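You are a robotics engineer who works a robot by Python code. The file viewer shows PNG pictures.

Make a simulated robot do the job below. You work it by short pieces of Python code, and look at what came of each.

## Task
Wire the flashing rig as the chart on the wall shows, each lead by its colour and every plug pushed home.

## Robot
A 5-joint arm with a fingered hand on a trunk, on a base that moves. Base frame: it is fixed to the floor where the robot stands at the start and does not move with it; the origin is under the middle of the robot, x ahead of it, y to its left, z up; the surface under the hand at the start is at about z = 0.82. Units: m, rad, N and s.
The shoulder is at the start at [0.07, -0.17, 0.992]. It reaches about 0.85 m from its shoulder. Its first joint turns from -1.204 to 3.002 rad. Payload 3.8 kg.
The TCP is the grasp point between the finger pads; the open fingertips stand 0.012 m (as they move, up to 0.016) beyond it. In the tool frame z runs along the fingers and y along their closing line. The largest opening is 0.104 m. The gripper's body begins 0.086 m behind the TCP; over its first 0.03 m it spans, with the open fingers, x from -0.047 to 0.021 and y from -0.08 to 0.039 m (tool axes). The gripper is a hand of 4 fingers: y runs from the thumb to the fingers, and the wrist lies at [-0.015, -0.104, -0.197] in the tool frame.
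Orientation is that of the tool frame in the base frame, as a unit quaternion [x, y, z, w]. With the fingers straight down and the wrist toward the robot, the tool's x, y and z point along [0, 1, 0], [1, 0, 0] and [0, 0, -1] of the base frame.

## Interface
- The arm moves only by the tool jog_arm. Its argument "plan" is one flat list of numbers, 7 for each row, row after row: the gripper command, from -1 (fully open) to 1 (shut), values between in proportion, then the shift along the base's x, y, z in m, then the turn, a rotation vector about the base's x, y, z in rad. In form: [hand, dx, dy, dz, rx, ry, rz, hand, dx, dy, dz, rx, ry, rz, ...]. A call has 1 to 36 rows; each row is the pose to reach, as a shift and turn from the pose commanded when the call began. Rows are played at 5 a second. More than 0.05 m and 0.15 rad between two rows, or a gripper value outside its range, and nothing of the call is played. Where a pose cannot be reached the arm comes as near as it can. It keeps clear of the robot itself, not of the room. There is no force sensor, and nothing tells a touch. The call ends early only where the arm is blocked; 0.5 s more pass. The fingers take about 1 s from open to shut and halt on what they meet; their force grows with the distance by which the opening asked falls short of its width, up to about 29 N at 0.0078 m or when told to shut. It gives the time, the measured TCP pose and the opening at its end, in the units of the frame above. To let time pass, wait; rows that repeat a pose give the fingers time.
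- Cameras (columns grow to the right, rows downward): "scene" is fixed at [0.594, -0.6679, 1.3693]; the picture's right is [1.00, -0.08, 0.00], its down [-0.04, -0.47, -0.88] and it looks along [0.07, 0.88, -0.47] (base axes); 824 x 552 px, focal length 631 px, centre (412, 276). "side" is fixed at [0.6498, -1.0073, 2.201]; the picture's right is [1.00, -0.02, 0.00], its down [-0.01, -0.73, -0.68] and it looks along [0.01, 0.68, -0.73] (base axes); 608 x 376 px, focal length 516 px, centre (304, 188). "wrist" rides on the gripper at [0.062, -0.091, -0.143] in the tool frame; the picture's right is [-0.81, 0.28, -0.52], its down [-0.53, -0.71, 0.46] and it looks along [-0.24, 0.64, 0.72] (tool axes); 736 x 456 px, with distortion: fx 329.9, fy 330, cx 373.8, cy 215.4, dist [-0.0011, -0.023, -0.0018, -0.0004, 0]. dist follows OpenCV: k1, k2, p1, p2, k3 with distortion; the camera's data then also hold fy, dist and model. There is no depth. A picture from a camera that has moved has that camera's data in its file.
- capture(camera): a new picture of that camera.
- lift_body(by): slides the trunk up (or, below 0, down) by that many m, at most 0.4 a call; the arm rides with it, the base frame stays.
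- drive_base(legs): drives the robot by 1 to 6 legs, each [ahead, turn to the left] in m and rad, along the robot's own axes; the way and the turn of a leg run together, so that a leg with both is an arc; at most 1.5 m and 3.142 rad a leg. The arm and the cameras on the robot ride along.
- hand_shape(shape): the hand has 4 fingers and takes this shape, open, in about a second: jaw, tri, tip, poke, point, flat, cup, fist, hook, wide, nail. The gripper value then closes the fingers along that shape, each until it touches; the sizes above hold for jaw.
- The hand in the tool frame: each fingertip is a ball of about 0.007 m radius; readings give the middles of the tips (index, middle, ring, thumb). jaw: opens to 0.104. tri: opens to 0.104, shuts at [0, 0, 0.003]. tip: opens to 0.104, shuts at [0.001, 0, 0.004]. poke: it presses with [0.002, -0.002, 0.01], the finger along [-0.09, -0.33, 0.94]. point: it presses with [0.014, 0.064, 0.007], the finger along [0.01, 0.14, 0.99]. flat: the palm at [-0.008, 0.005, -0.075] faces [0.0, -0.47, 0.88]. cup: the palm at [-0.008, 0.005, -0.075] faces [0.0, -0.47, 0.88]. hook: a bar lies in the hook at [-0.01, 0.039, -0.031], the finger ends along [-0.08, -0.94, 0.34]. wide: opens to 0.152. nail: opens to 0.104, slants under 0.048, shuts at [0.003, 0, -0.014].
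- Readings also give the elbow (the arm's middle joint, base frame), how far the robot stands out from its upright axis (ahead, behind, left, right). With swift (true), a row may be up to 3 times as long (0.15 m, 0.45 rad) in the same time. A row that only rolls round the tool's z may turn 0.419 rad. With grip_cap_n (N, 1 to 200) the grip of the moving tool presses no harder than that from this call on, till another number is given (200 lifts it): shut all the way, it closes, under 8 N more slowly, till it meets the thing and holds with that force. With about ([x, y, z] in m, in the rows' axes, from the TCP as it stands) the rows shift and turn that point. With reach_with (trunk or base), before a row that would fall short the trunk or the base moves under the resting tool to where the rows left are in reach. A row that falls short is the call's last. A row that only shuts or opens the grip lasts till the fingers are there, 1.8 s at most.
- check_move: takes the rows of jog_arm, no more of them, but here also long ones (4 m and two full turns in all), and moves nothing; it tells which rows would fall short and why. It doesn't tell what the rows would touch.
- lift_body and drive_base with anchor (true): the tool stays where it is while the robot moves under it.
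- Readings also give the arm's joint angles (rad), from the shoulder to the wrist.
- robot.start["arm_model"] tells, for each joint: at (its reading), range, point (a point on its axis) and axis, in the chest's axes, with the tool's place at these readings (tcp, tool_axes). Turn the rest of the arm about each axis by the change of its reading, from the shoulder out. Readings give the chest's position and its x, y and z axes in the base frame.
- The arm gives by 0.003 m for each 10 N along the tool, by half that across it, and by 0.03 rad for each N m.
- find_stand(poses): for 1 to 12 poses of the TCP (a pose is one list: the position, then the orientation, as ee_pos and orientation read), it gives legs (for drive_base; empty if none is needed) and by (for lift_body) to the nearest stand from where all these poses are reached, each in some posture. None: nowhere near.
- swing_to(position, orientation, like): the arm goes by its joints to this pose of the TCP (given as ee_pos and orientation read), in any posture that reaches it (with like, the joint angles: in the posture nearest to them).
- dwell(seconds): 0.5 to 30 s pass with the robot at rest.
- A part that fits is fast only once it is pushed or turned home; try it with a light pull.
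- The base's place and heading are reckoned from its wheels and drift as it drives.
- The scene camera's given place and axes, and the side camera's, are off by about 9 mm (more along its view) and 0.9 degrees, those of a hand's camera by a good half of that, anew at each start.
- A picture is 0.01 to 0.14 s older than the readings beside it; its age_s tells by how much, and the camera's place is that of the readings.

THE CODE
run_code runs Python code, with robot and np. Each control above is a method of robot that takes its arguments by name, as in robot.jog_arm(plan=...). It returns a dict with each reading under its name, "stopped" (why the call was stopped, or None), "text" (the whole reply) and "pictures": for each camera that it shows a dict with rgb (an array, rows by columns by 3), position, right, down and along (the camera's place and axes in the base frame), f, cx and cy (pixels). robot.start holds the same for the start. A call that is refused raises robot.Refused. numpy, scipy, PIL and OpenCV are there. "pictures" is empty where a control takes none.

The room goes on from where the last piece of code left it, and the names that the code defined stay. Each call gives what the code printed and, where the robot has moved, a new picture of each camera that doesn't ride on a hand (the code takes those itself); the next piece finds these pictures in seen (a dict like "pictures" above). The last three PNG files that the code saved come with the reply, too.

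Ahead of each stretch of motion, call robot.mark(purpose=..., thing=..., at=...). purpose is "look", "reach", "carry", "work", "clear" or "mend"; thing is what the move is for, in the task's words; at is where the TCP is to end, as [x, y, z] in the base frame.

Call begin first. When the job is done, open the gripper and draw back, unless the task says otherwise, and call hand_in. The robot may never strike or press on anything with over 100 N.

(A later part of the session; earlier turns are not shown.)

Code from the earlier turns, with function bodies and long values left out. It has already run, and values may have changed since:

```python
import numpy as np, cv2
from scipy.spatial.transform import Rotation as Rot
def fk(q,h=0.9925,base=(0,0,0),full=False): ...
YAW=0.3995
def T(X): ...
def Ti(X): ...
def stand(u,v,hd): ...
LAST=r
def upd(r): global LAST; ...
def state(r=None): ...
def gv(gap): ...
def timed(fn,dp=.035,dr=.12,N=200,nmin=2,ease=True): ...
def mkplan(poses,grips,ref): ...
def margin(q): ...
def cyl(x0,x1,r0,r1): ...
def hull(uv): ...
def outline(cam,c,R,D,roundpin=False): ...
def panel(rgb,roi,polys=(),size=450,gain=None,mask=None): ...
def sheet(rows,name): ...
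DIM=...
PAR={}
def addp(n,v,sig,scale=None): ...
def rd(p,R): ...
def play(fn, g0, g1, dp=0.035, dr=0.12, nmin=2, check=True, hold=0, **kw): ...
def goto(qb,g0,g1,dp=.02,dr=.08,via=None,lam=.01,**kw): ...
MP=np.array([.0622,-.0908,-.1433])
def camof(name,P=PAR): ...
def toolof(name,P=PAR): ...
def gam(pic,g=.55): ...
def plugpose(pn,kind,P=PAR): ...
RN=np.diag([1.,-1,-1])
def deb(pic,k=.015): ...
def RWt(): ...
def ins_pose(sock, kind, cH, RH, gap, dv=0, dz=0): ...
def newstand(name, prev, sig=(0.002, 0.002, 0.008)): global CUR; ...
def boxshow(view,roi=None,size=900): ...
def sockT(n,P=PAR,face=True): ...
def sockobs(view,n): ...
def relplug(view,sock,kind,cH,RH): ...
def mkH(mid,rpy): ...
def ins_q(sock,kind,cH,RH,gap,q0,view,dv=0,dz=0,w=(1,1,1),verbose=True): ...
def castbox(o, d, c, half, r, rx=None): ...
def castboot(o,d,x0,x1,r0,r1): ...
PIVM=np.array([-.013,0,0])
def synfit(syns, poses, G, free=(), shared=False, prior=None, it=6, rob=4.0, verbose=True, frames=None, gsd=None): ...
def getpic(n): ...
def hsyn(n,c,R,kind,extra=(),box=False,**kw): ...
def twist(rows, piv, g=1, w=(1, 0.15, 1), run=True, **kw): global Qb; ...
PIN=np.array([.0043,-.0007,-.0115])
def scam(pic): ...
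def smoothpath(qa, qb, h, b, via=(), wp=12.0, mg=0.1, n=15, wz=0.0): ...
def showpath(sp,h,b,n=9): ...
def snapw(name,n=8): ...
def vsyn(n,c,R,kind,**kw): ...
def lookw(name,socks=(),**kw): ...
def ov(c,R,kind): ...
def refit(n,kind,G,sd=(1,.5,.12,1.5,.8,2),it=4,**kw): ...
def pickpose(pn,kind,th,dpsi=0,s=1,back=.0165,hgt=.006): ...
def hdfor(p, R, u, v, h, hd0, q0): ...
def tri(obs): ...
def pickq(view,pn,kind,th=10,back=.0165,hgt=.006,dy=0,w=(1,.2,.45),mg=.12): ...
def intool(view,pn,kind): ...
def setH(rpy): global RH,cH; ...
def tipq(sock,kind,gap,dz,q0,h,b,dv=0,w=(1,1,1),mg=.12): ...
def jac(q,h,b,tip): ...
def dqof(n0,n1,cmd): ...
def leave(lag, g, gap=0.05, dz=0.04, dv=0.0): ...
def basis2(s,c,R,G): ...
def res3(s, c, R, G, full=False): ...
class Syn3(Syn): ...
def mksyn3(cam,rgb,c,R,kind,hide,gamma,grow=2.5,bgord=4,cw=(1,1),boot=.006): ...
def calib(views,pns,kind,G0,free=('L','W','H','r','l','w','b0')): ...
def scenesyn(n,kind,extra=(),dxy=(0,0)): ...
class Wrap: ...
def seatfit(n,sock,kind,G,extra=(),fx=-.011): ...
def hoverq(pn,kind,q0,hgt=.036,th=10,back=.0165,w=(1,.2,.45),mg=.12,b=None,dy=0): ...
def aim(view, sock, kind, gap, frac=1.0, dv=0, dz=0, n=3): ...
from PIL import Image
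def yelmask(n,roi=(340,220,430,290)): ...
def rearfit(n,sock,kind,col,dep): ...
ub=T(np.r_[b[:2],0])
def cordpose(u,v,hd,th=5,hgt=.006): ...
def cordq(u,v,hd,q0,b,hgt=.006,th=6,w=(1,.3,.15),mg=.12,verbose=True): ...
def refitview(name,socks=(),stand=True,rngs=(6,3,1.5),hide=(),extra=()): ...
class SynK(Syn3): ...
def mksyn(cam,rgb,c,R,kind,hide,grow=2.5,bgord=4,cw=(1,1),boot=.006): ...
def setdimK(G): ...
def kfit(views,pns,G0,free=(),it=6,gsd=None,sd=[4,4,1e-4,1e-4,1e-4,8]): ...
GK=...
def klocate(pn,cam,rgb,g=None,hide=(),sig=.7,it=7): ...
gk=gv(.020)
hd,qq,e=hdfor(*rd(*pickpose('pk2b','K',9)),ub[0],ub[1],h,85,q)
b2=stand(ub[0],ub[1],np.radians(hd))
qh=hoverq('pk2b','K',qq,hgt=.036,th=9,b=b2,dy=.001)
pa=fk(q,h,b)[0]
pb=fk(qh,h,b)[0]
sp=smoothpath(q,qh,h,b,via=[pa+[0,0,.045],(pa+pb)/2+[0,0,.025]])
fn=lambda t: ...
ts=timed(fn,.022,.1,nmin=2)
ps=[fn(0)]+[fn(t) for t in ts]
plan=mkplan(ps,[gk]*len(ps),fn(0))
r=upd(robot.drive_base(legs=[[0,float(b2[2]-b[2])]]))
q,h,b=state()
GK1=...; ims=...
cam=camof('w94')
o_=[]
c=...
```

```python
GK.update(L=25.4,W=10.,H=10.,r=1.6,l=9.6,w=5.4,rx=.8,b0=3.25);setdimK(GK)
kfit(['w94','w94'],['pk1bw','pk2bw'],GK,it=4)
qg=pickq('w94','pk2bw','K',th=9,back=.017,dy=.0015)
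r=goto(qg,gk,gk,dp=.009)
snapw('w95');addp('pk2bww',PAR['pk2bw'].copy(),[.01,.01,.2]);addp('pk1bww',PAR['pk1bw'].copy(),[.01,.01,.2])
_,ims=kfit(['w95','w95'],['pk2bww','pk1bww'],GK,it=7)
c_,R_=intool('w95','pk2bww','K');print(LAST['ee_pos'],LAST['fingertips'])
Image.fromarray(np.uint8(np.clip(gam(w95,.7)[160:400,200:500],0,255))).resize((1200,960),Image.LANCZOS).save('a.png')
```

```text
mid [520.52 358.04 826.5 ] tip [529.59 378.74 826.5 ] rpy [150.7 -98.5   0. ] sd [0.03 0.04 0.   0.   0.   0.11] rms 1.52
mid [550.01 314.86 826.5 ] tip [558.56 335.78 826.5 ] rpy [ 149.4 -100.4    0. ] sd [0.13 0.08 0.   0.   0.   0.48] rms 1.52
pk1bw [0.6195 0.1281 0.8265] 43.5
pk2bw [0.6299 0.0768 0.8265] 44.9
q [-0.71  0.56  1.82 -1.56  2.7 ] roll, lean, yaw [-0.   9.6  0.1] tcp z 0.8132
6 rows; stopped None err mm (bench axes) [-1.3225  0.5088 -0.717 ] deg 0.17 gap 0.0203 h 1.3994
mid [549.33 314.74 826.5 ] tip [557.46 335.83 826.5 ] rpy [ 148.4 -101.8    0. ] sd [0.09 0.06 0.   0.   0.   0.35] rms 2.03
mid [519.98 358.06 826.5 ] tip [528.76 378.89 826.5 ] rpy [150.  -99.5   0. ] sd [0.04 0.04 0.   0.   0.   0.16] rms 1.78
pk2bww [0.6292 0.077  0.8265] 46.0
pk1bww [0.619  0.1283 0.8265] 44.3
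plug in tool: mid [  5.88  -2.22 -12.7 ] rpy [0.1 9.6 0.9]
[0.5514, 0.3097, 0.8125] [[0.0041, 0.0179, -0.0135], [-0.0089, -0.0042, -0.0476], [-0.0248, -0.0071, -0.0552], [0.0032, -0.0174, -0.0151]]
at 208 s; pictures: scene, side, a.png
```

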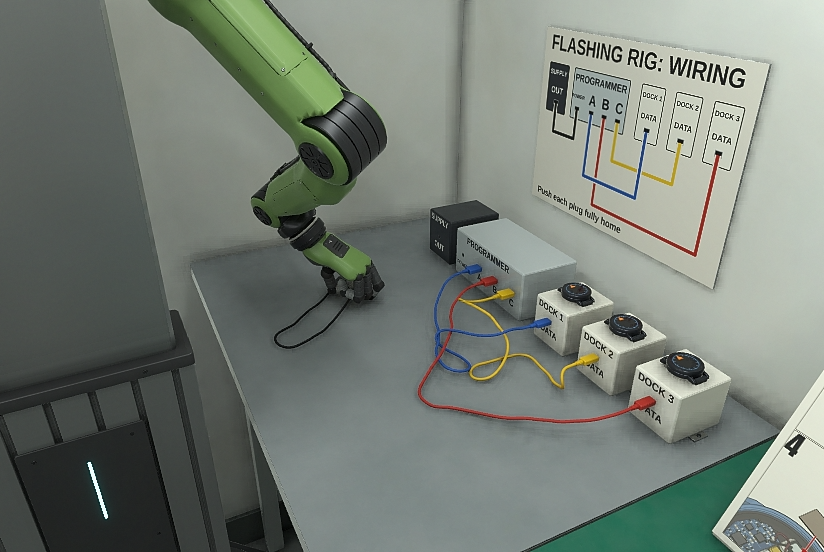

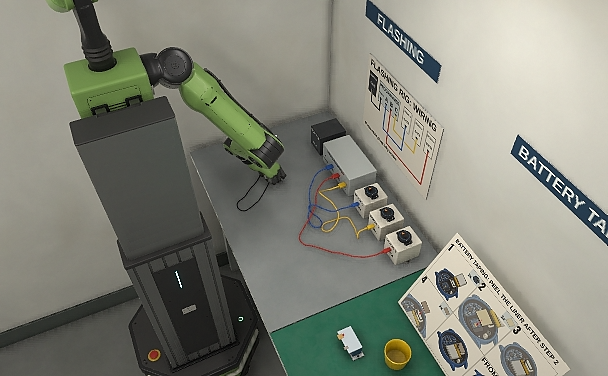

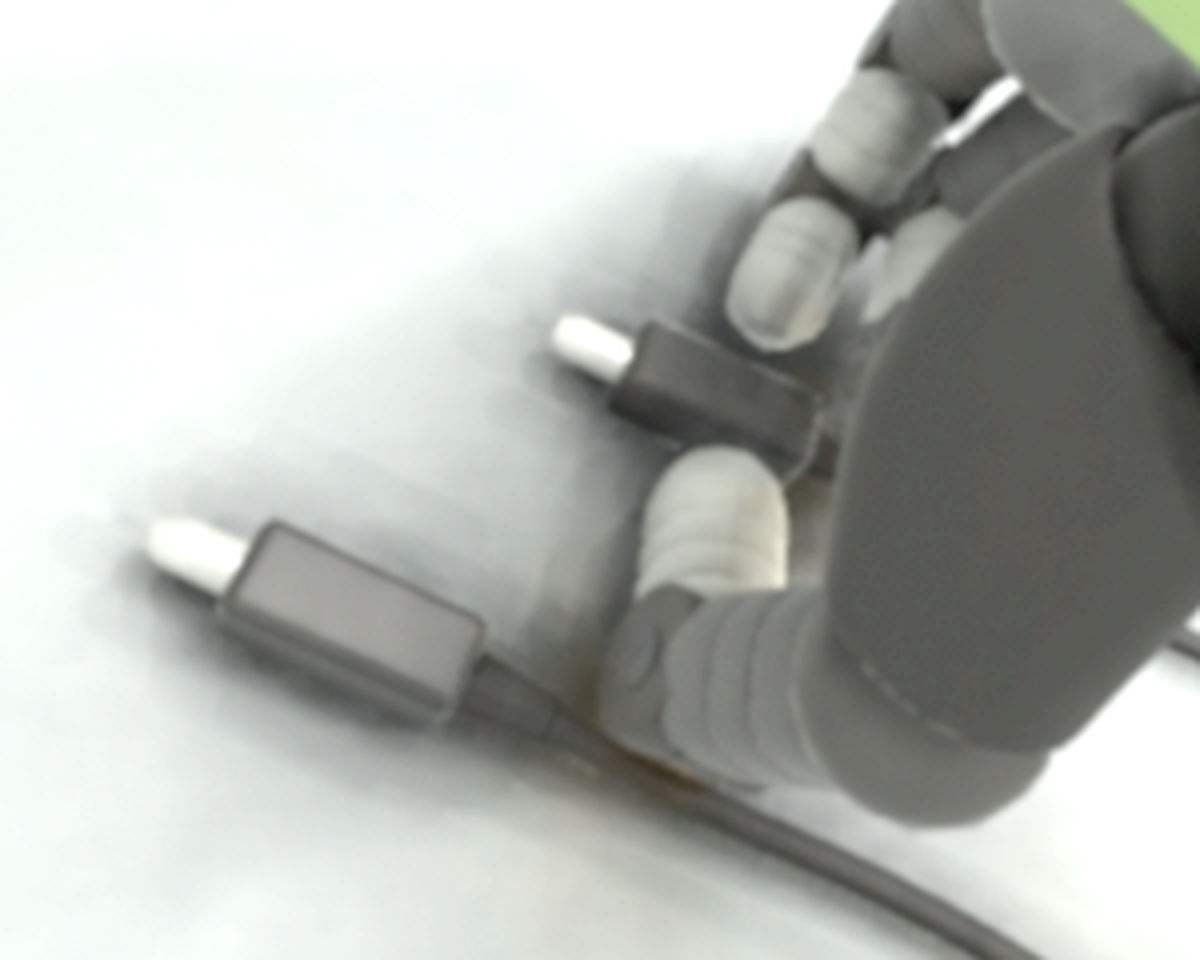

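```python
r=upd(robot.jog_arm(plan=[1,0,0,0,0,0,0],grip_cap_n=5));print(r['stopped'],r['finger_gap'],r['fingertips'],r['ee_pos'])
KIND,COL='K','k';cH,RH=c_,R_
snapw('w96')
assert .006<r['finger_gap']<.016
p0=np.array(LAST['ee_pos'])
robot.mark(purpose='carry',thing='black plug for POWER',at=[float(x) for x in p0+[0,0,.045]])
twist([(0,0,6,0,0,0),(0,0,13,0,0,0),(0,0,21,0,0,0),(0,0,29,0,0,0),(0,0,37,0,0,0),(0,0,45,0,0,0)],PIN,w=(1,.3,.3),grip_cap_n=24)
snapw('w97')
sy=hsyn('w97',cH,RH,'K',bgord=3)
out,_=synfit([sy],[(cH,RH)],GK,it=8)
c1,R1=out[0]
sheet([sy.show(c1,R1,GK,300),[panel(gam(deb(p_),.6),[310,205,418,300],o_,460) for p_,o_ in ((w96,[]),(w97,[]),(w97,ov(c1,R1,'K')))]],'a.png')
```

```text
None 0.0101 [[0.0034, 0.0106, -0.013], [-0.0089, -0.0042, -0.0476], [-0.0248, -0.0071, -0.0552], [0.0027, -0.0132, -0.0158]] [0.551, 0.3093, 0.8126]
last row: turn [ 0.  -3.1  1.1] q [-0.79  0.63  1.99 -1.68  2.77] margin 0.24
stopped None gap 0.0059 [0.0039, 0.0088, -0.0132] [0.0027, -0.0112, -0.0152]
mid [  7.93  -2.94 -14.03] tip [ 30.35  -4.56 -11.69] rpy [10.2  6.3  3.6] sd [0.06 0.1  0.14 1.16 0.45 0.34] rms 0.94
at 210 s; pictures: scene, side, a.png
```

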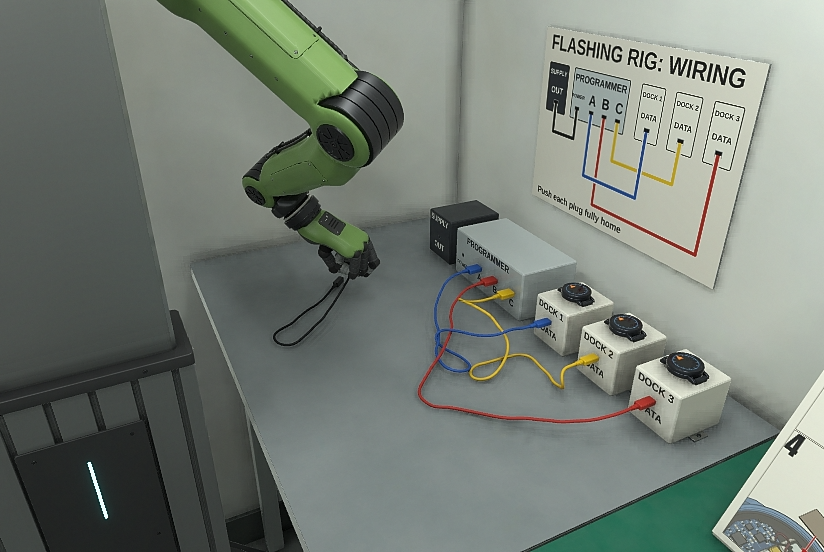

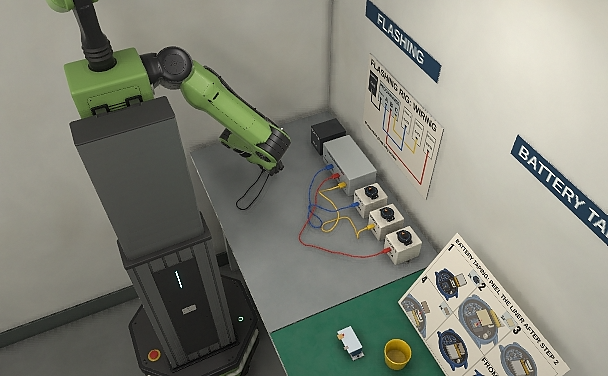

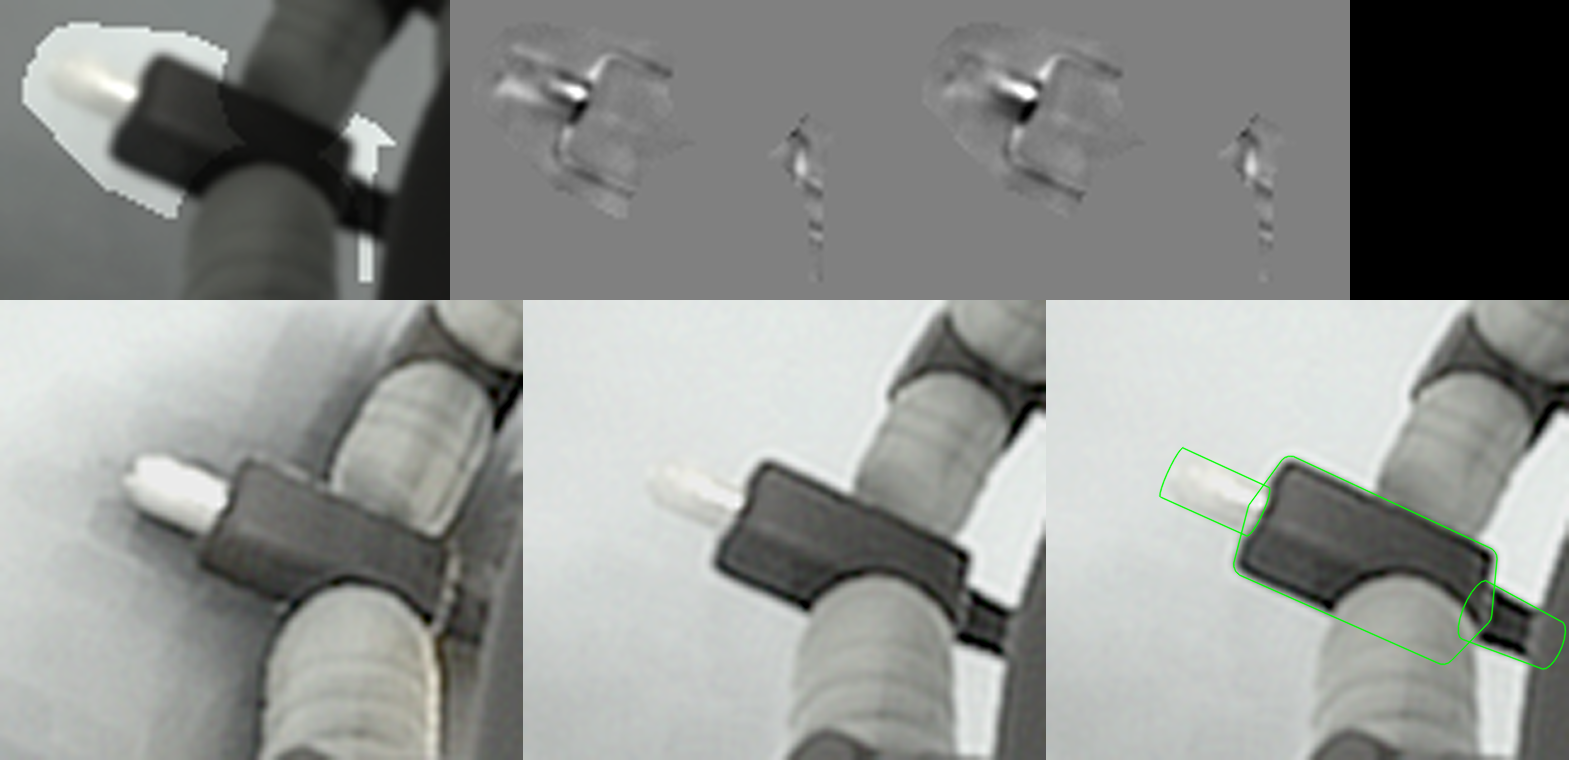

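```python
addp('pk2c',PAR['pk2bww'].copy(),[.01,.01,.2])
ps=[plugpose('pk2c','K')];sy6=vsyn('w96',*ps[0],'K',bgord=5)
out,_=synfit([sy6],ps,GK,prior=(np.zeros(6),[3,3,.3,6,1,8]),it=7,verbose=False)
p,R=toolof('w96');c6,R6=R.T@(out[0][0]-p),R.T@out[0][1];print('w96 on bench',((c6+R6@PIVM)*1e3).round(2),np.degrees(Rot.from_matrix(RN.T@R6).as_rotvec()).round(1))
res_={}
for z in (-10,-11,-12,-13):
    m=np.array([7.93,-2.94,-14.03]);d=m-MP*1e3;m=m+d*(z-m[2])/d[2];c0,R0=mkH(m,[5,8,2])
    sy=hsyn('w97',c0,R0,'K',bgord=3)
    out,G_=synfit([sy],[(c0,R0)],GK,free=('L','W','H','l','w'),prior=(np.zeros(6),[1,1,.02,5,3,3]),it=6,gsd=dict(L=.3,W=.3,H=.3,l=.3,w=.3));res_[z]=out[0]
p,R=toolof('w97');cs=scam(s97);ims=[]
for z in (-10,-12,-13):
    c,Rp=res_[z];c=p+R@c;Rp=R@Rp;D=DIM['K'];bt=c+cyl(-D[0],-D[0]-.0095,.0033,.0027)@Rp.T;uv=cs(c-Rp[:,0]*.022)[0]
    ims.append(panel((np.clip(s97['rgb']/150.,0,1)**.6*255).astype(np.uint8),np.r_[uv-[14,14],uv+[14,14]].round().astype(int),outline(cs,c,Rp,D,True)+[hull(cs(bt))],400))
ims.append(panel((np.clip(s97['rgb']/150.,0,1)**.6*255).astype(np.uint8),np.r_[uv-[14,14],uv+[14,14]].round().astype(int),[],400))
sheet([ims],'a.png')
```

```text
w96 on bench [  6.98  -0.98 -12.59] [-3.8  9.8  3.1]
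mid [  6.54  -0.16 -10.  ] tip [28.83 -0.98 -6.38] rpy [6.7 9.3 1.5] sd [0.03 0.02 0.02 1.38 0.43 0.35] rms 0.77
{'L': (np.float64(25.62), np.float64(0.07)), 'W': (np.float64(10.15), np.float64(0.14)), 'H': (np.float64(10.72), np.float64(0.15)), 'l': (np.float64(9.18), np.float64(0.15)), 'w': (np.float64(4.89), np.float64(0.14))}
mid [  6.85  -0.85 -11.  ] tip [29.15 -1.7  -7.43] rpy [6.5 9.2 1.6] sd [0.03 0.02 0.02 1.36 0.42 0.34] rms 0.75
{'L': (np.float64(25.44), np.float64(0.06)), 'W': (np.float64(10.08), np.float64(0.13)), 'H': (np.float64(10.66), np.float64(0.14)), 'l': (np.float64(9.18), np.float64(0.16)), 'w': (np.float64(4.79), np.float64(0.13))}
mid [  7.17  -1.54 -12.  ] tip [29.47 -2.39 -8.45] rpy [6.6 9.2 1.7] sd [0.03 0.02 0.02 1.37 0.42 0.34] rms 0.75
{'L': (np.float64(25.26), np.float64(0.07)), 'W': (np.float64(10.02), np.float64(0.14)), 'H': (np.float64(10.58), np.float64(0.15)), 'l': (np.float64(9.14), np.float64(0.15)), 'w': (np.float64(4.79), np.float64(0.13))}
mid [  7.48  -2.23 -13.  ] tip [29.78 -3.09 -9.47] rpy [6.5 9.1 1.7] sd [0.03 0.02 0.02 1.41 0.43 0.35] rms 0.75
{'L': (np.float64(25.09), np.float64(0.07)), 'W': (np.float64(9.96), np.float64(0.14)), 'H': (np.float64(10.5), np.float64(0.15)), 'l': (np.float64(9.12), np.float64(0.15)), 'w': (np.float64(4.73), np.float64(0.13))}
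at 210 s; pictures: a.png
```

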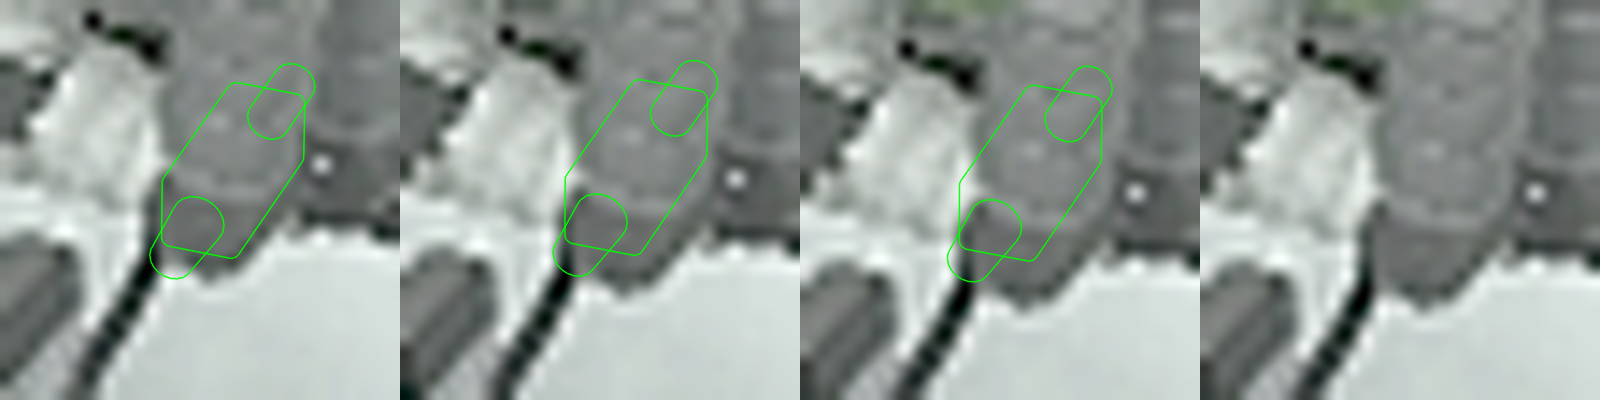

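```python
m=np.array([7.04,-1.26,-11.6]);c0,R0=mkH(m,[6.5,9.2,1.6]);sy=hsyn('w97',c0,R0,'K',bgord=3)
out,GH=synfit([sy],[(c0,R0)],GK,free=('L','W','H','l','w','r'),prior=(np.zeros(6),[1,1,.02,5,3,3]),it=6,gsd=dict(L=.3,W=.3,H=.3,l=.3,w=.3,r=.3));cH,RH=out[0]
PAR['dimK']=np.array([25.4,10,10.3,9.3,5.2,5.2])*1e-3;DIM['K']=PAR['dimK']
q,h,b=state();ub=T(np.r_[b[:2],0])
hd,qi,e=hdfor(*rd(*ins_pose('POWER','K',cH,RH,-.001)),ub[0],ub[1],h,66,[.24,.56,1.02,-1.82,2.47]);print(hd,qi.round(2),margin(qi))
hd=66.5;b2=stand(ub[0],ub[1],np.radians(hd))
qt=tipq('POWER','K',.045,.02,qi,h,b2)
tipq('POWER','K',.006,0,qi,h,b2);tipq('POWER','K',-.012,0,qi,h,b2)
print(T(fk(q,h,b2)[0]),T(fk(qt,h,b2)[0]))
sp=smoothpath(q,qt,h,b2,via=[Ti([.65,-.06,.885]),Ti([.70,.03,.89])]);showpath(sp,h,b2,9)
```

```text
mid [  7.06  -1.26 -11.6 ] tip [29.35 -2.07 -7.98] rpy [7.  9.3 1.5] sd [0.03 0.02 0.02 1.38 0.41 0.35] rms 0.75
{'L': (np.float64(25.38), np.float64(0.08)), 'W': (np.float64(10.09), np.float64(0.15)), 'H': (np.float64(10.66), np.float64(0.16)), 'l': (np.float64(9.14), np.float64(0.15)), 'w': (np.float64(4.82), np.float64(0.13)), 'r': (np.float64(1.69), np.float64(0.08))}
67.74244367758645 [ 0.23  0.57  0.99 -1.84  2.52] 0.16675272191993917
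gap 0.045 q [-0.04  0.56  1.48 -1.9   2.65] turn [ 6.1 -7.2  6.5]
gap 0.006 q [ 0.22  0.56  1.03 -1.86  2.52] turn [ 1.1  0.5 -0.2]
gap -0.012 q [ 0.27  0.57  0.94 -1.8   2.49] turn [ 1.8  0.7 -0.2]
[ 0.6344 -0.1173  0.8571] [0.7679 0.0479 0.8694]
[-0.79  0.63  1.99 -1.68  2.76] [ 0.634 -0.117  0.857] z [ 0.2   0.04 -0.98] hd 22 wrist [ 0.54 -0.03  1.04] cam [ 0.63 -0.02  1.01] elb [ 0.49 -0.28  1.19]
[-0.7   0.64  2.02 -1.74  2.75] [ 0.65  -0.074  0.872] z [ 0.23  0.09 -0.97] hd 22 wrist [0.55 0.   1.06] cam [0.64 0.02 1.03] elb [ 0.5  -0.26  1.17]
[-0.59  0.63  2.   -1.78  2.74] [ 0.669 -0.038  0.88 ] z [ 0.27  0.12 -0.96] hd 20 wrist [0.57 0.03 1.07] cam [0.66 0.05 1.04] elb [ 0.51 -0.23  1.16]
[-0.49  0.62  1.95 -1.8   2.72] [ 0.69  -0.009  0.882] z [ 0.29  0.14 -0.95] hd 18 wrist [0.59 0.06 1.07] cam [0.68 0.07 1.04] elb [ 0.52 -0.21  1.14]
[-0.38  0.6   1.87 -1.82  2.71] [0.711 0.014 0.881] z [ 0.31  0.14 -0.94] hd 15 wrist [0.61 0.08 1.07] cam [0.7  0.1  1.04] elb [ 0.52 -0.18  1.13]
[-0.28  0.59  1.77 -1.83  2.69] [0.73  0.03  0.878] z [ 0.32  0.13 -0.94] hd 12 wrist [0.63 0.1  1.06] cam [0.72 0.11 1.04] elb [ 0.53 -0.16  1.12]
[-0.19  0.58  1.67 -1.85  2.68] [0.747 0.04  0.875] z [ 0.32  0.09 -0.94] hd 10 wrist [0.65 0.12 1.06] cam [0.74 0.13 1.03] elb [ 0.54 -0.13  1.12]
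[-0.11  0.57  1.57 -1.87  2.66] [0.759 0.045 0.872] z [ 0.31  0.05 -0.95] hd 7 wrist [0.67 0.14 1.06] cam [0.76 0.13 1.03] elb [ 0.55 -0.11  1.11]
[-0.04  0.56  1.48 -1.9   2.65] [0.768 0.048 0.869] z [ 0.29  0.   -0.96] hd 4 wrist [0.69 0.15 1.05] cam [0.78 0.14 1.02] elb [ 0.55 -0.09  1.11]
at 210 s; pictures: none, as the robot has not moved
```

```python
q,h,b=state()
robot.mark(purpose='carry',thing='black plug for POWER',at=[float(x) for x in fk(qt,h,b2)[0]])
r=upd(robot.drive_base(legs=[[0,float(b2[2]-b[2])]]));print(r['stopped'],r['finger_gap'])
newstand('st15','st14',(.003,.003,.008))
q,h,b=state();print(np.degrees(b[2]-YAW),T(np.r_[b[:2],0]))
qt=tipq('POWER','K',.04,.015,qi,h,b)
sp=smoothpath(q,qt,h,b,via=[Ti([.65,-.06,.88]),Ti([.70,.035,.885])])
r=play(lambda t: fk(sp(t),h,b),1,1,.025,.12)
lookw('w98',['POWER'],rngs=(8,4,2,1.5))
Image.fromarray(np.uint8(np.clip(w98['rgb'],0,255))).resize((1472,912),Image.LANCZOS).save('a.png')
Image.fromarray(boxshow('w98',None,700)).save('b.png')
```

```text
None 0.0059
66.50296283410599 [ 0.1955 -0.0327  0.    ]
gap 0.04 q [-0.    0.56  1.41 -1.9   2.63] turn [ 5.1 -6.   5.4]
12 rows; stopped None err mm (bench axes) [-2.7411  2.3399 -0.1058] deg 0.23 gap 0.0055 h 1.3994
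w98 drift [-0.4 -1.4  2.6] noise [ 0.  -0.  -0.7 -2.5 -4.2  0.1] edges 234 0.73 {'POWER': array([-0.08, -0.15])}
at 215 s; pictures: scene, side, a.png, b.png
```

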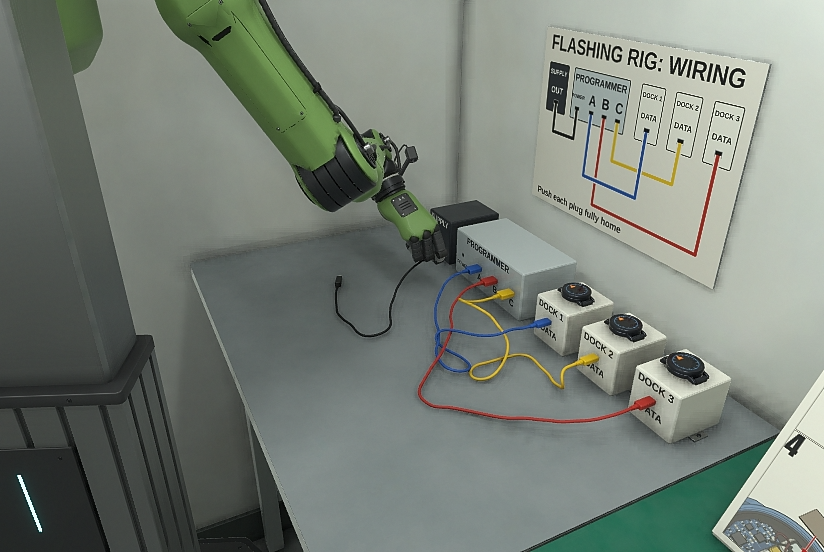

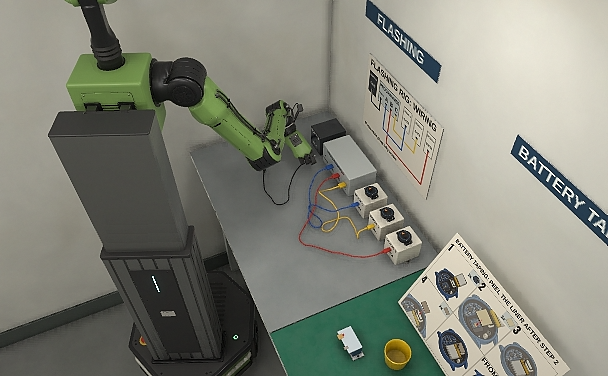

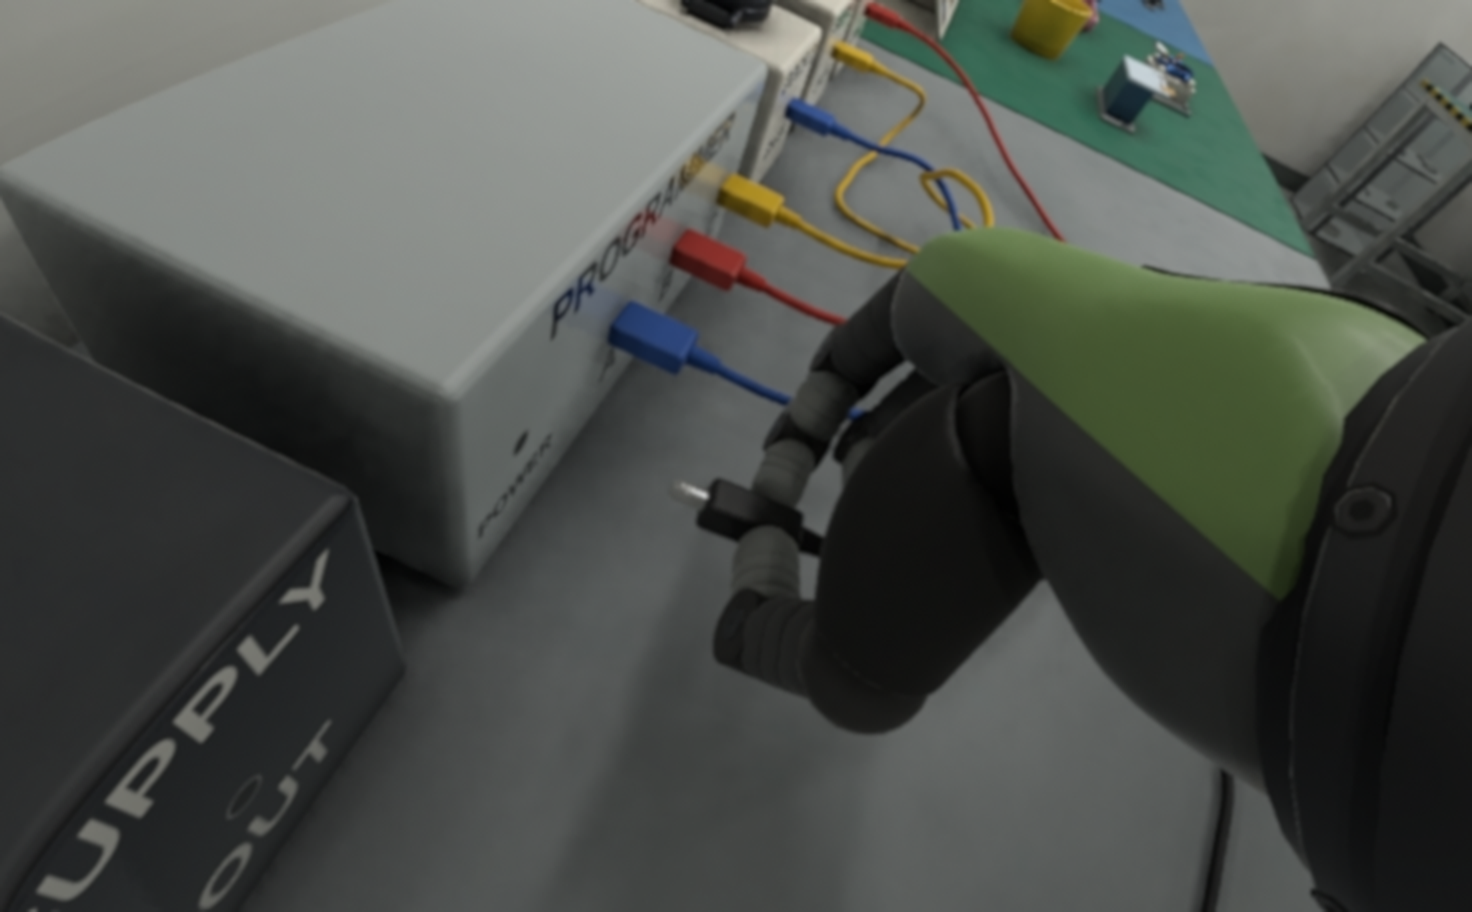

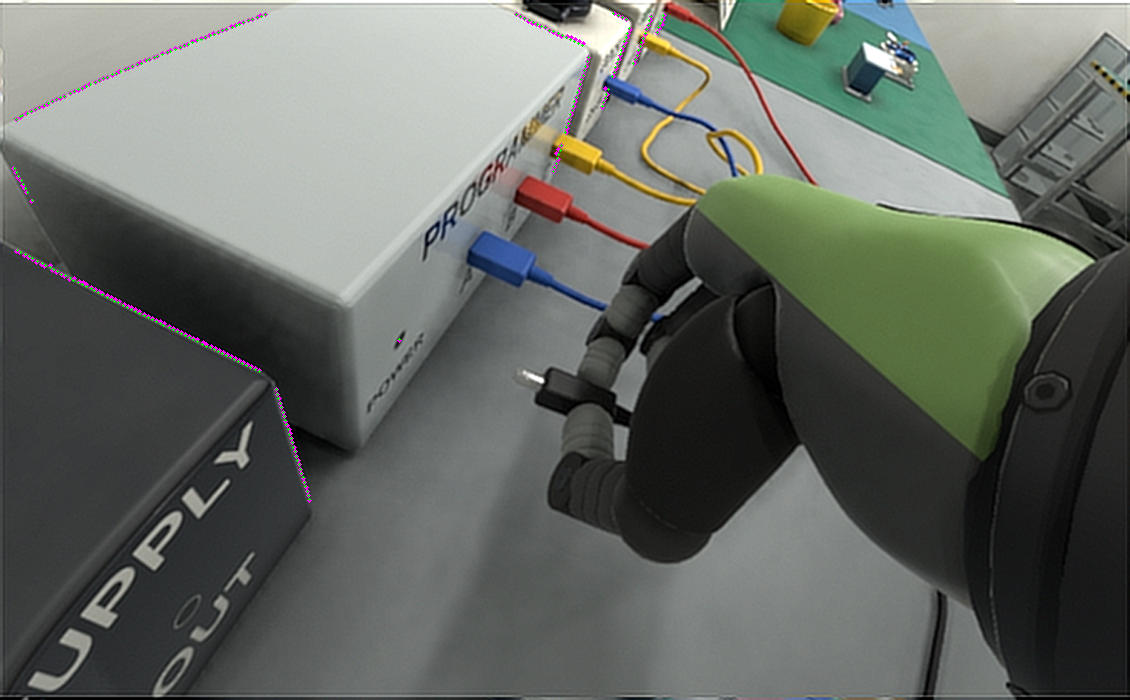

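```python
print(LAST['fingertips'],LAST['finger_gap'])
c1,R1=refit('w98','K',GH,sd=(1,1,.12,4,5,8),it=8)
c2,R2=refit('w98','K',GH,sd=(1,1,1.5,4,5,8),it=8)
relplug('w98','POWER','K',c1,R1)
sy=hsyn('w98',c1,R1,'K',bgord=4)
cam=camof('w98');Q=RWt();ims=[]
for s_,rr in (('OUT',(.00275,.0042)),('POWER',(.00275,))):
    c=sockT(s_);uv=cam(Q@c)[0];ci=[cam((c+np.array([[0,r_*np.cos(t),r_*np.sin(t)] for t in np.linspace(0,6.28,24)]))@Q.T) for r_ in rr]
    ims.append(panel(gam(deb(w98),.6),np.r_[uv-18,uv+19].round().astype(int),ci,400))
p,R=toolof('w98');cs=scam(s98);c=p+R@c1;Rp=R@R1;D=DIM['K'];bt=c+cyl(-D[0],-D[0]-.0095,.0033,.0027)@Rp.T;uv=cs(c-Rp[:,0]*.022)[0]
ims.append(panel((np.clip(s98['rgb']/150.,0,1)**.6*255).astype(np.uint8),np.r_[uv-[18,14],uv+[18,14]].round().astype(int),outline(cs,c,Rp,D,True)+[hull(cs(bt))],400))
sheet([sy.show(c1,R1,GH,300),[panel(gam(deb(p_),.6),[310,205,418,300],o_,400) for p_,o_ in ((w97,[]),(w98,[]),(w98,ov(c1,R1,'K')))],ims],'a.png')
```

```text
[[0.0051, 0.0092, -0.0127], [-0.0073, -0.0033, -0.0587], [-0.026, -0.0025, -0.0661], [0.0027, -0.0112, -0.0149]] 0.0055
mid [  7.36  -1.84 -11.53] tip [29.19 -4.27 -8.7 ] rpy [8.8 7.8 5.7] sd [0.05 0.07 0.1  0.84 0.47 0.41] rms 1.45
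mid [  7.04  -1.27 -10.7 ] tip [28.84 -3.49 -7.51] rpy [9.3 8.7 5.1] sd [0.08 0.14 0.2  0.88 0.51 0.44] rms 1.54
w98 tip - socket (u,v,z) mm [-41.91   2.92  15.08] roll,pitch,yaw [ 6.2 -7.6 10.1]
at 215 s; pictures: a.png
```

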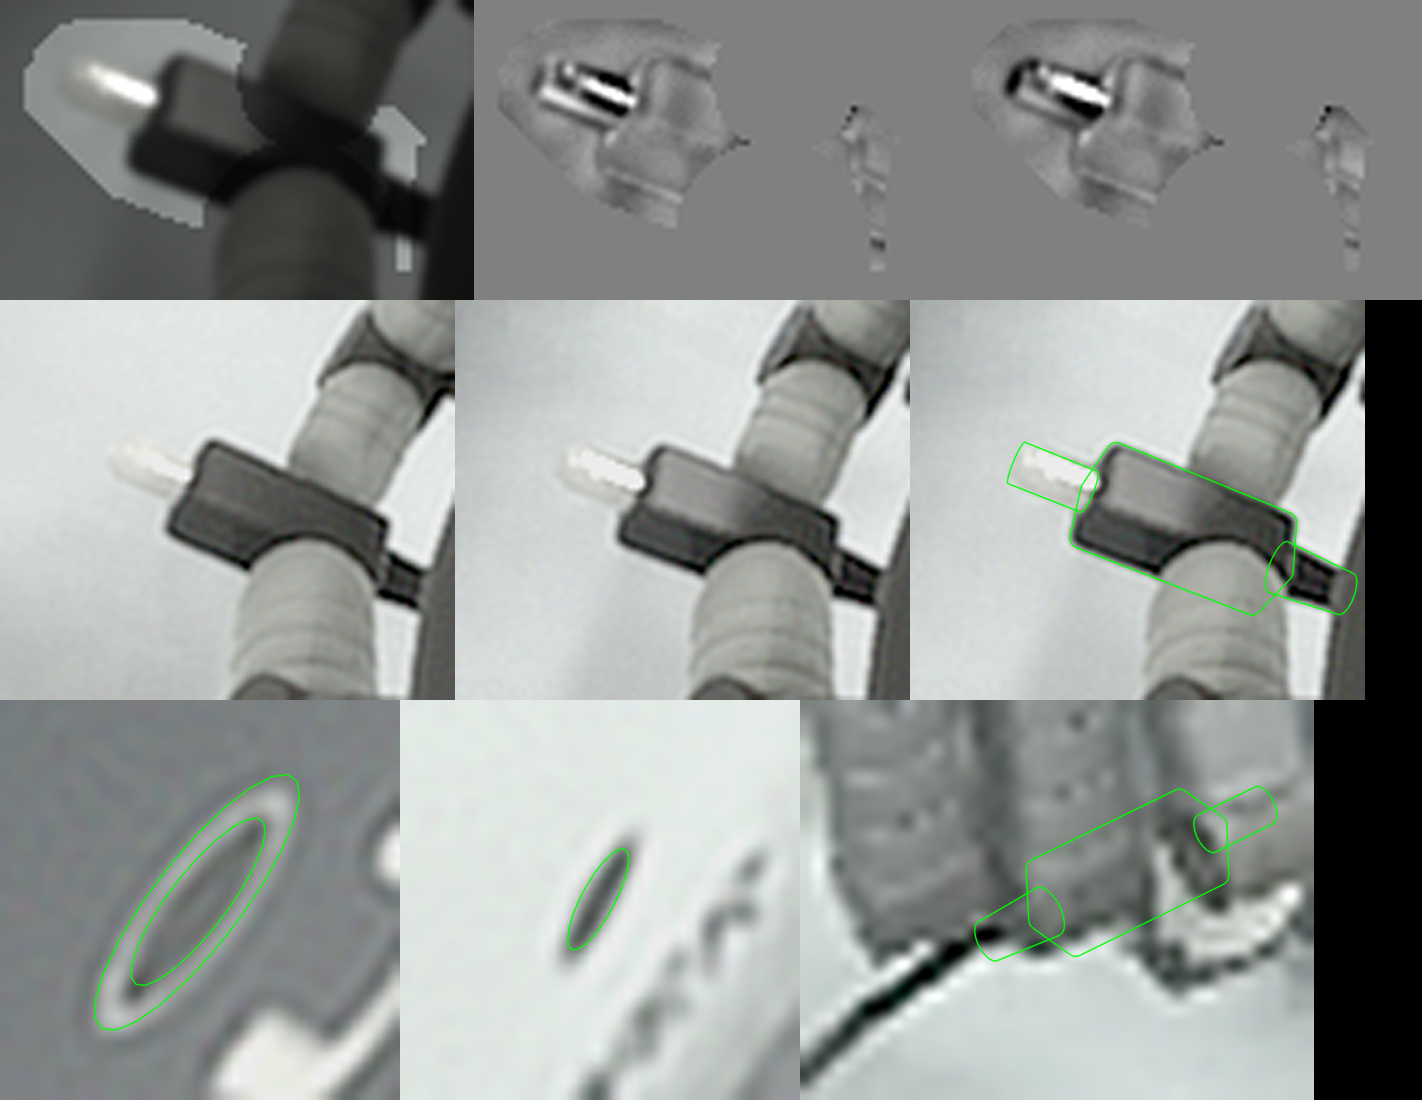

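```python
def basisK(s,c,R,G):
    o=(R.T@(s.cam.o-c)*1e3).astype(np.float32);d=s.d@R.astype(np.float32);px=np.linalg.norm(o+[10,0,0])/s.cam.K[0,0]/s.ss*1.3;al=lambda dm: np.clip(.5-dm/px,0,1).astype(np.float32)
    dm,n,p=castbox(o,d,np.array([-G['L']/2,0,0]),[G['L']/2,G['W']/2,G['H']/2],G['r']);ab=al(dm);nx,ny,nz=n.T;x,y,z=p.T;one=np.ones_like(x);top=np.clip(nz,0,1)**2;sd=ny**2
    Fb=np.stack([one,nx,ny,nz,nx*nx,sd,ny*nz,nx*nz,nx*ny,top*x,top*x*x,top*x**3,top*y,top*x*y,top*x**4,top*x**5,sd*x,sd*x*x,sd*x**3,sd*z],1)
    dm,n,p=castbox(o,d,np.array([G['l']/2-1,0,0]),[G['l']/2+1,G['w']/2,G['w']/2],G['w']/2-.01,G.get('rx',.8));xx=p[:,0]*(G['l']/2+1)+G['l']/2-1
    as_=al(dm)*np.clip(.5+xx/px,0,1);e=np.array([0,-o[2],o[1]])/np.hypot(o[1],o[2]);sg=(n@e).astype(np.float32);x=p[:,0];rb=[np.exp(-((sg-k)/.28)**2) for k in np.linspace(-.9,.9,7)]
    Fs=np.stack([one,n[:,0]]+rb+[r_*x for r_ in rb[1:6]],1)
    dm,sg,ss_=castboot(o,d,-G['L'],-G['L']-9.5,G['b0'],G['b1']);at=al(dm);ss_=np.clip(ss_,0,1);Ft=np.stack([one,sg,sg*sg,ss_],1)
    if o[0]>0: ws=as_;wb=ab*(1-as_);wt=at*(1-ab)*(1-as_)
    elif o[0]>-G['L']: wb=ab;ws=as_*(1-ab);wt=at*(1-ab)*(1-as_)
    else: wt=at*(ss_>0);wb=ab*(1-wt);ws=as_*(1-ab)*(1-wt)
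    w0=1-ws-wb-wt;B=np.concatenate([Fb*wb[:,None],Fs*ws[:,None],Ft*wt[:,None],s.BG*w0[:,None]],1).reshape(*s.sh,-1).astype(np.float32)
    B=B.reshape(s.hw[0],s.ss,s.hw[1],s.ss,-1).mean((1,3));k=cv2.getGaussianKernel(11,np.sqrt(max(G['sig']**2-1/12,.05)))
    return cv2.sepFilter2D(B,-1,k,k).reshape(s.hw[0]*s.hw[1],-1).astype(float)
def resK(s,c,R,G,full=False):
    B=basisK(s,c,R,G);l=np.full(B.shape[1],.02);l[4:9]=1;l[21:34]=.01;l[[0,20,34,38]]=1e-5
    A=B[s.m]*s.w[:,None];Y=s.Y[s.m,0]*s.w;co=np.linalg.solve(A.T@A+np.diag(l),A.T@Y)
    return np.stack([B@co]*2,1) if full else ((A@co-Y)*s.cw[0])[:,None]
SynK.res=resK
c0,R0=mkH([7.04,-1.26,-11.6],[6.5,9.2,1.6]);sy7=hsyn('w97',c0,R0,'K',bgord=3)
out,GH=synfit([sy7],[(c0,R0)],GK,free=('L','W','H','l','w','r','sig'),prior=(np.zeros(6),[1,1,.02,5,3,3]),it=7,gsd=dict(L=.3,W=.3,H=.3,l=.3,w=.3,r=.3,sig=.1));c7,R7=out[0]
cH,RH=c7,R7
c1,R1=refit('w98','K',GH,sd=(1,1,.12,4,5,8),it=8)
c2,R2=refit('w98','K',GH,sd=(1,1,1.5,4,5,8),it=8)
sy=hsyn('w98',c1,R1,'K',bgord=4)
sheet([sy7.show(c7,R7,GH,300)[:2],sy.show(c1,R1,GH,300)[:2]],'a.png')
GK2,_=kfit(['w94','w95'],['pk1bw','pk2bww'],GK,free=('L','W','H','r','l','w','b0'),it=5,gsd=dict(L=.7,W=.5,H=.5,r=.3,l=1,w=.5,b0=.4,rx=.4))
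```

```text
mid [  7.01  -1.26 -11.6 ] tip [29.31 -2.05 -7.96] rpy [6.8 9.4 1.4] sd [0.04 0.02 0.02 1.67 0.38 0.32] rms 0.86
{'L': (np.float64(25.3), np.float64(0.09)), 'W': (np.float64(10.09), np.float64(0.16)), 'H': (np.float64(10.59), np.float64(0.17)), 'l': (np.float64(9.43), np.float64(0.25)), 'w': (np.float64(5.4), np.float64(0.17)), 'r': (np.float64(1.62), np.float64(0.09)), 'sig': (np.float64(1.03), np.float64(0.03))}
mid [  7.39  -1.89 -11.62] tip [29.45 -3.91 -8.17] rpy [9.2 9.3 4.5] sd [0.06 0.08 0.11 1.07 0.45 0.4 ] rms 1.64
mid [  7.47  -2.03 -11.83] tip [29.54 -4.08 -8.43] rpy [9.1 9.1 4.6] sd [0.11 0.18 0.26 1.1  0.47 0.42] rms 1.63
mid [520.52 357.97 826.65] tip [529.59 378.67 826.65] rpy [150.7 -98.5   0. ] sd [0.05 0.04 0.   0.   0.   0.17] rms 1.78
mid [549.16 314.75 826.65] tip [557.21 335.87 826.65] rpy [ 148.2 -102.1    0. ] sd [0.14 0.07 0.   0.   0.   0.51] rms 2.65
{'L': (np.float64(25.34), np.float64(0.12)), 'W': (np.float64(9.58), np.float64(0.14)), 'H': (np.float64(10.33), np.float64(0.35)), 'r': (np.float64(1.82), np.float64(0.12)), 'l': (np.float64(9.87), np.float64(0.2)), 'w': (np.float64(5.4), np.float64(0.16)), 'b0': (np.float64(3.24), np.float64(0.13))}
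pk1bw [0.6195 0.128  0.8266] 43.5
pk2bww [0.629  0.0771 0.8266] 46.3
at 215 s; pictures: a.png
```

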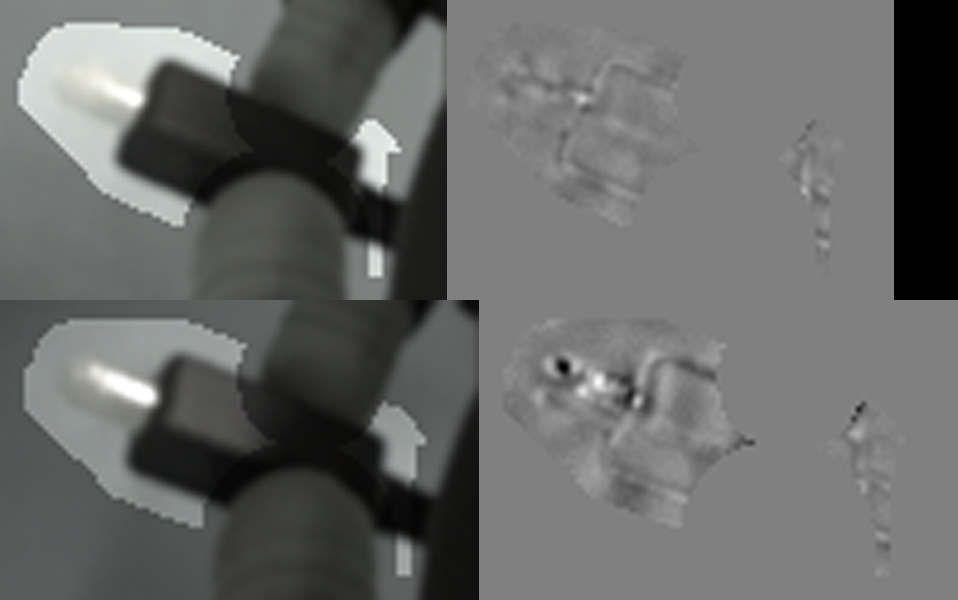

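```python
cH,RH=mkH([7.32,-1.74,-11.4],[9,9.3,4.5]);PAR['dimK'][3]=.0095;DIM['K']=PAR['dimK']
for g in (.008,.005,.002,-.005,-.014): qa=ins_q('POWER','K',cH,RH,g,qi,'w98',w=(.05,1,1))
q,h,b=state();print(q)
```

```text
gap 0.008 q [ 0.2403  0.5534  1.0096 -1.8735  2.5554] pos err 0.0 turn left [ 2.16 -0.    0.  ] margin 0.13
gap 0.005 q [ 0.2478  0.5562  0.9958 -1.8644  2.5507] pos err 0.0 turn left [ 2.28 -0.    0.  ] margin 0.14
gap 0.002 q [ 0.2553  0.559   0.982  -1.855   2.546 ] pos err 0.0 turn left [ 2.41 -0.    0.  ] margin 0.15
gap -0.005 q [ 0.2733  0.5654  0.949  -1.8325  2.5349] pos err 0.0 turn left [ 2.74 -0.    0.  ] margin 0.17
gap -0.014 q [ 0.2973  0.5736  0.9051 -1.802   2.5204] pos err 0.0 turn left [ 3.23 -0.    0.  ] margin 0.21
[-0.007  0.557  1.421 -1.897  2.63 ]
at 215 s; pictures: none, as the robot has not moved
```

```python
qa=ins_q('POWER','K',cH,RH,.006,qi,'w98',w=(.05,1,1))
q,h,b=state()
robot.mark(purpose='carry',thing='black plug for POWER',at=[float(x) for x in fk(qa,h,b)[0]])
r=goto(qa,1,1,dp=.011,dr=.06)
lookw('w99',[],stand=False,rngs=(4,2,1.5))
print(LAST['fingertips'],LAST['finger_gap'])
cH,RH=refit('w99','K',GH,sd=(1,.7,.12,3,1.5,4),it=6)
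relplug('w99','POWER','K',cH,RH)
def tipviewK(n,sock,size=520):
    ci=camof(n)((sockT(sock)+np.array([[0,.00275*np.cos(t),.00275*np.sin(t)] for t in np.linspace(0,6.28,24)]))@RWt().T)
    return [panel(gam(deb(getpic(n)),.6),[305,205,418,300],ov(cH,RH,'K')+[ci],size),panel(gam(deb(getpic(n)),.6),[305,205,418,300],[],size)]
def sceneK(n,c=None,R=None,size=400):
    pic=globals()['s'+n[1:]];cs=scam(pic);D=DIM['K']
    if c is None: p,Rt=toolof(n);c=p+Rt@cH;R=Rt@RH
    bt=c+cyl(-D[0],-D[0]-.0095,.0033,.0027)@R.T;uv=cs(c-R[:,0]*.018)[0];im=(np.clip(pic['rgb']/170.,0,1)**.6*255).astype(np.uint8);roi=np.r_[uv-[22,15],uv+[22,15]].round().astype(int)
    return [panel(im,roi,outline(cs,c,R,D,True)+[hull(cs(bt))],size),panel(im,roi,[],size)]
sheet([tipviewK('w99','POWER'),sceneK('w99')],'a.png')
Image.fromarray(boxshow('w99',None,700)).save('b.png')
```

```text
gap 0.006 q [ 0.2452  0.5553  1.0004 -1.8674  2.5523] pos err 0.0 turn left [ 2.24 -0.    0.  ] margin 0.14
6 rows; stopped None err mm (bench axes) [-0.05    0.3152 -1.6333] deg 0.2 gap 0.0062 h 1.3994
w99 drift [-0.4 -1.4  2.6] noise [-0.8 -0.1 -0.3 -2.2 -4.8  0.5] edges 330 0.65 {}
[[0.0045, 0.0083, -0.0145], [-0.0073, -0.0033, -0.0587], [-0.026, -0.0025, -0.0661], [0.0029, -0.0135, -0.0147]] 0.0062
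mid [  7.72  -1.46 -11.48] tip [29.86 -2.31 -8.06] rpy [8.8 8.9 1.5] sd [0.06 0.08 0.11 1.18 0.43 0.41] rms 1.73
w99 tip - socket (u,v,z) mm [-5.21 -1.87  0.3 ] roll,pitch,yaw [ 2.3 -0.8 -2.8]
at 217 s; pictures: scene, side, a.png, b.png
```

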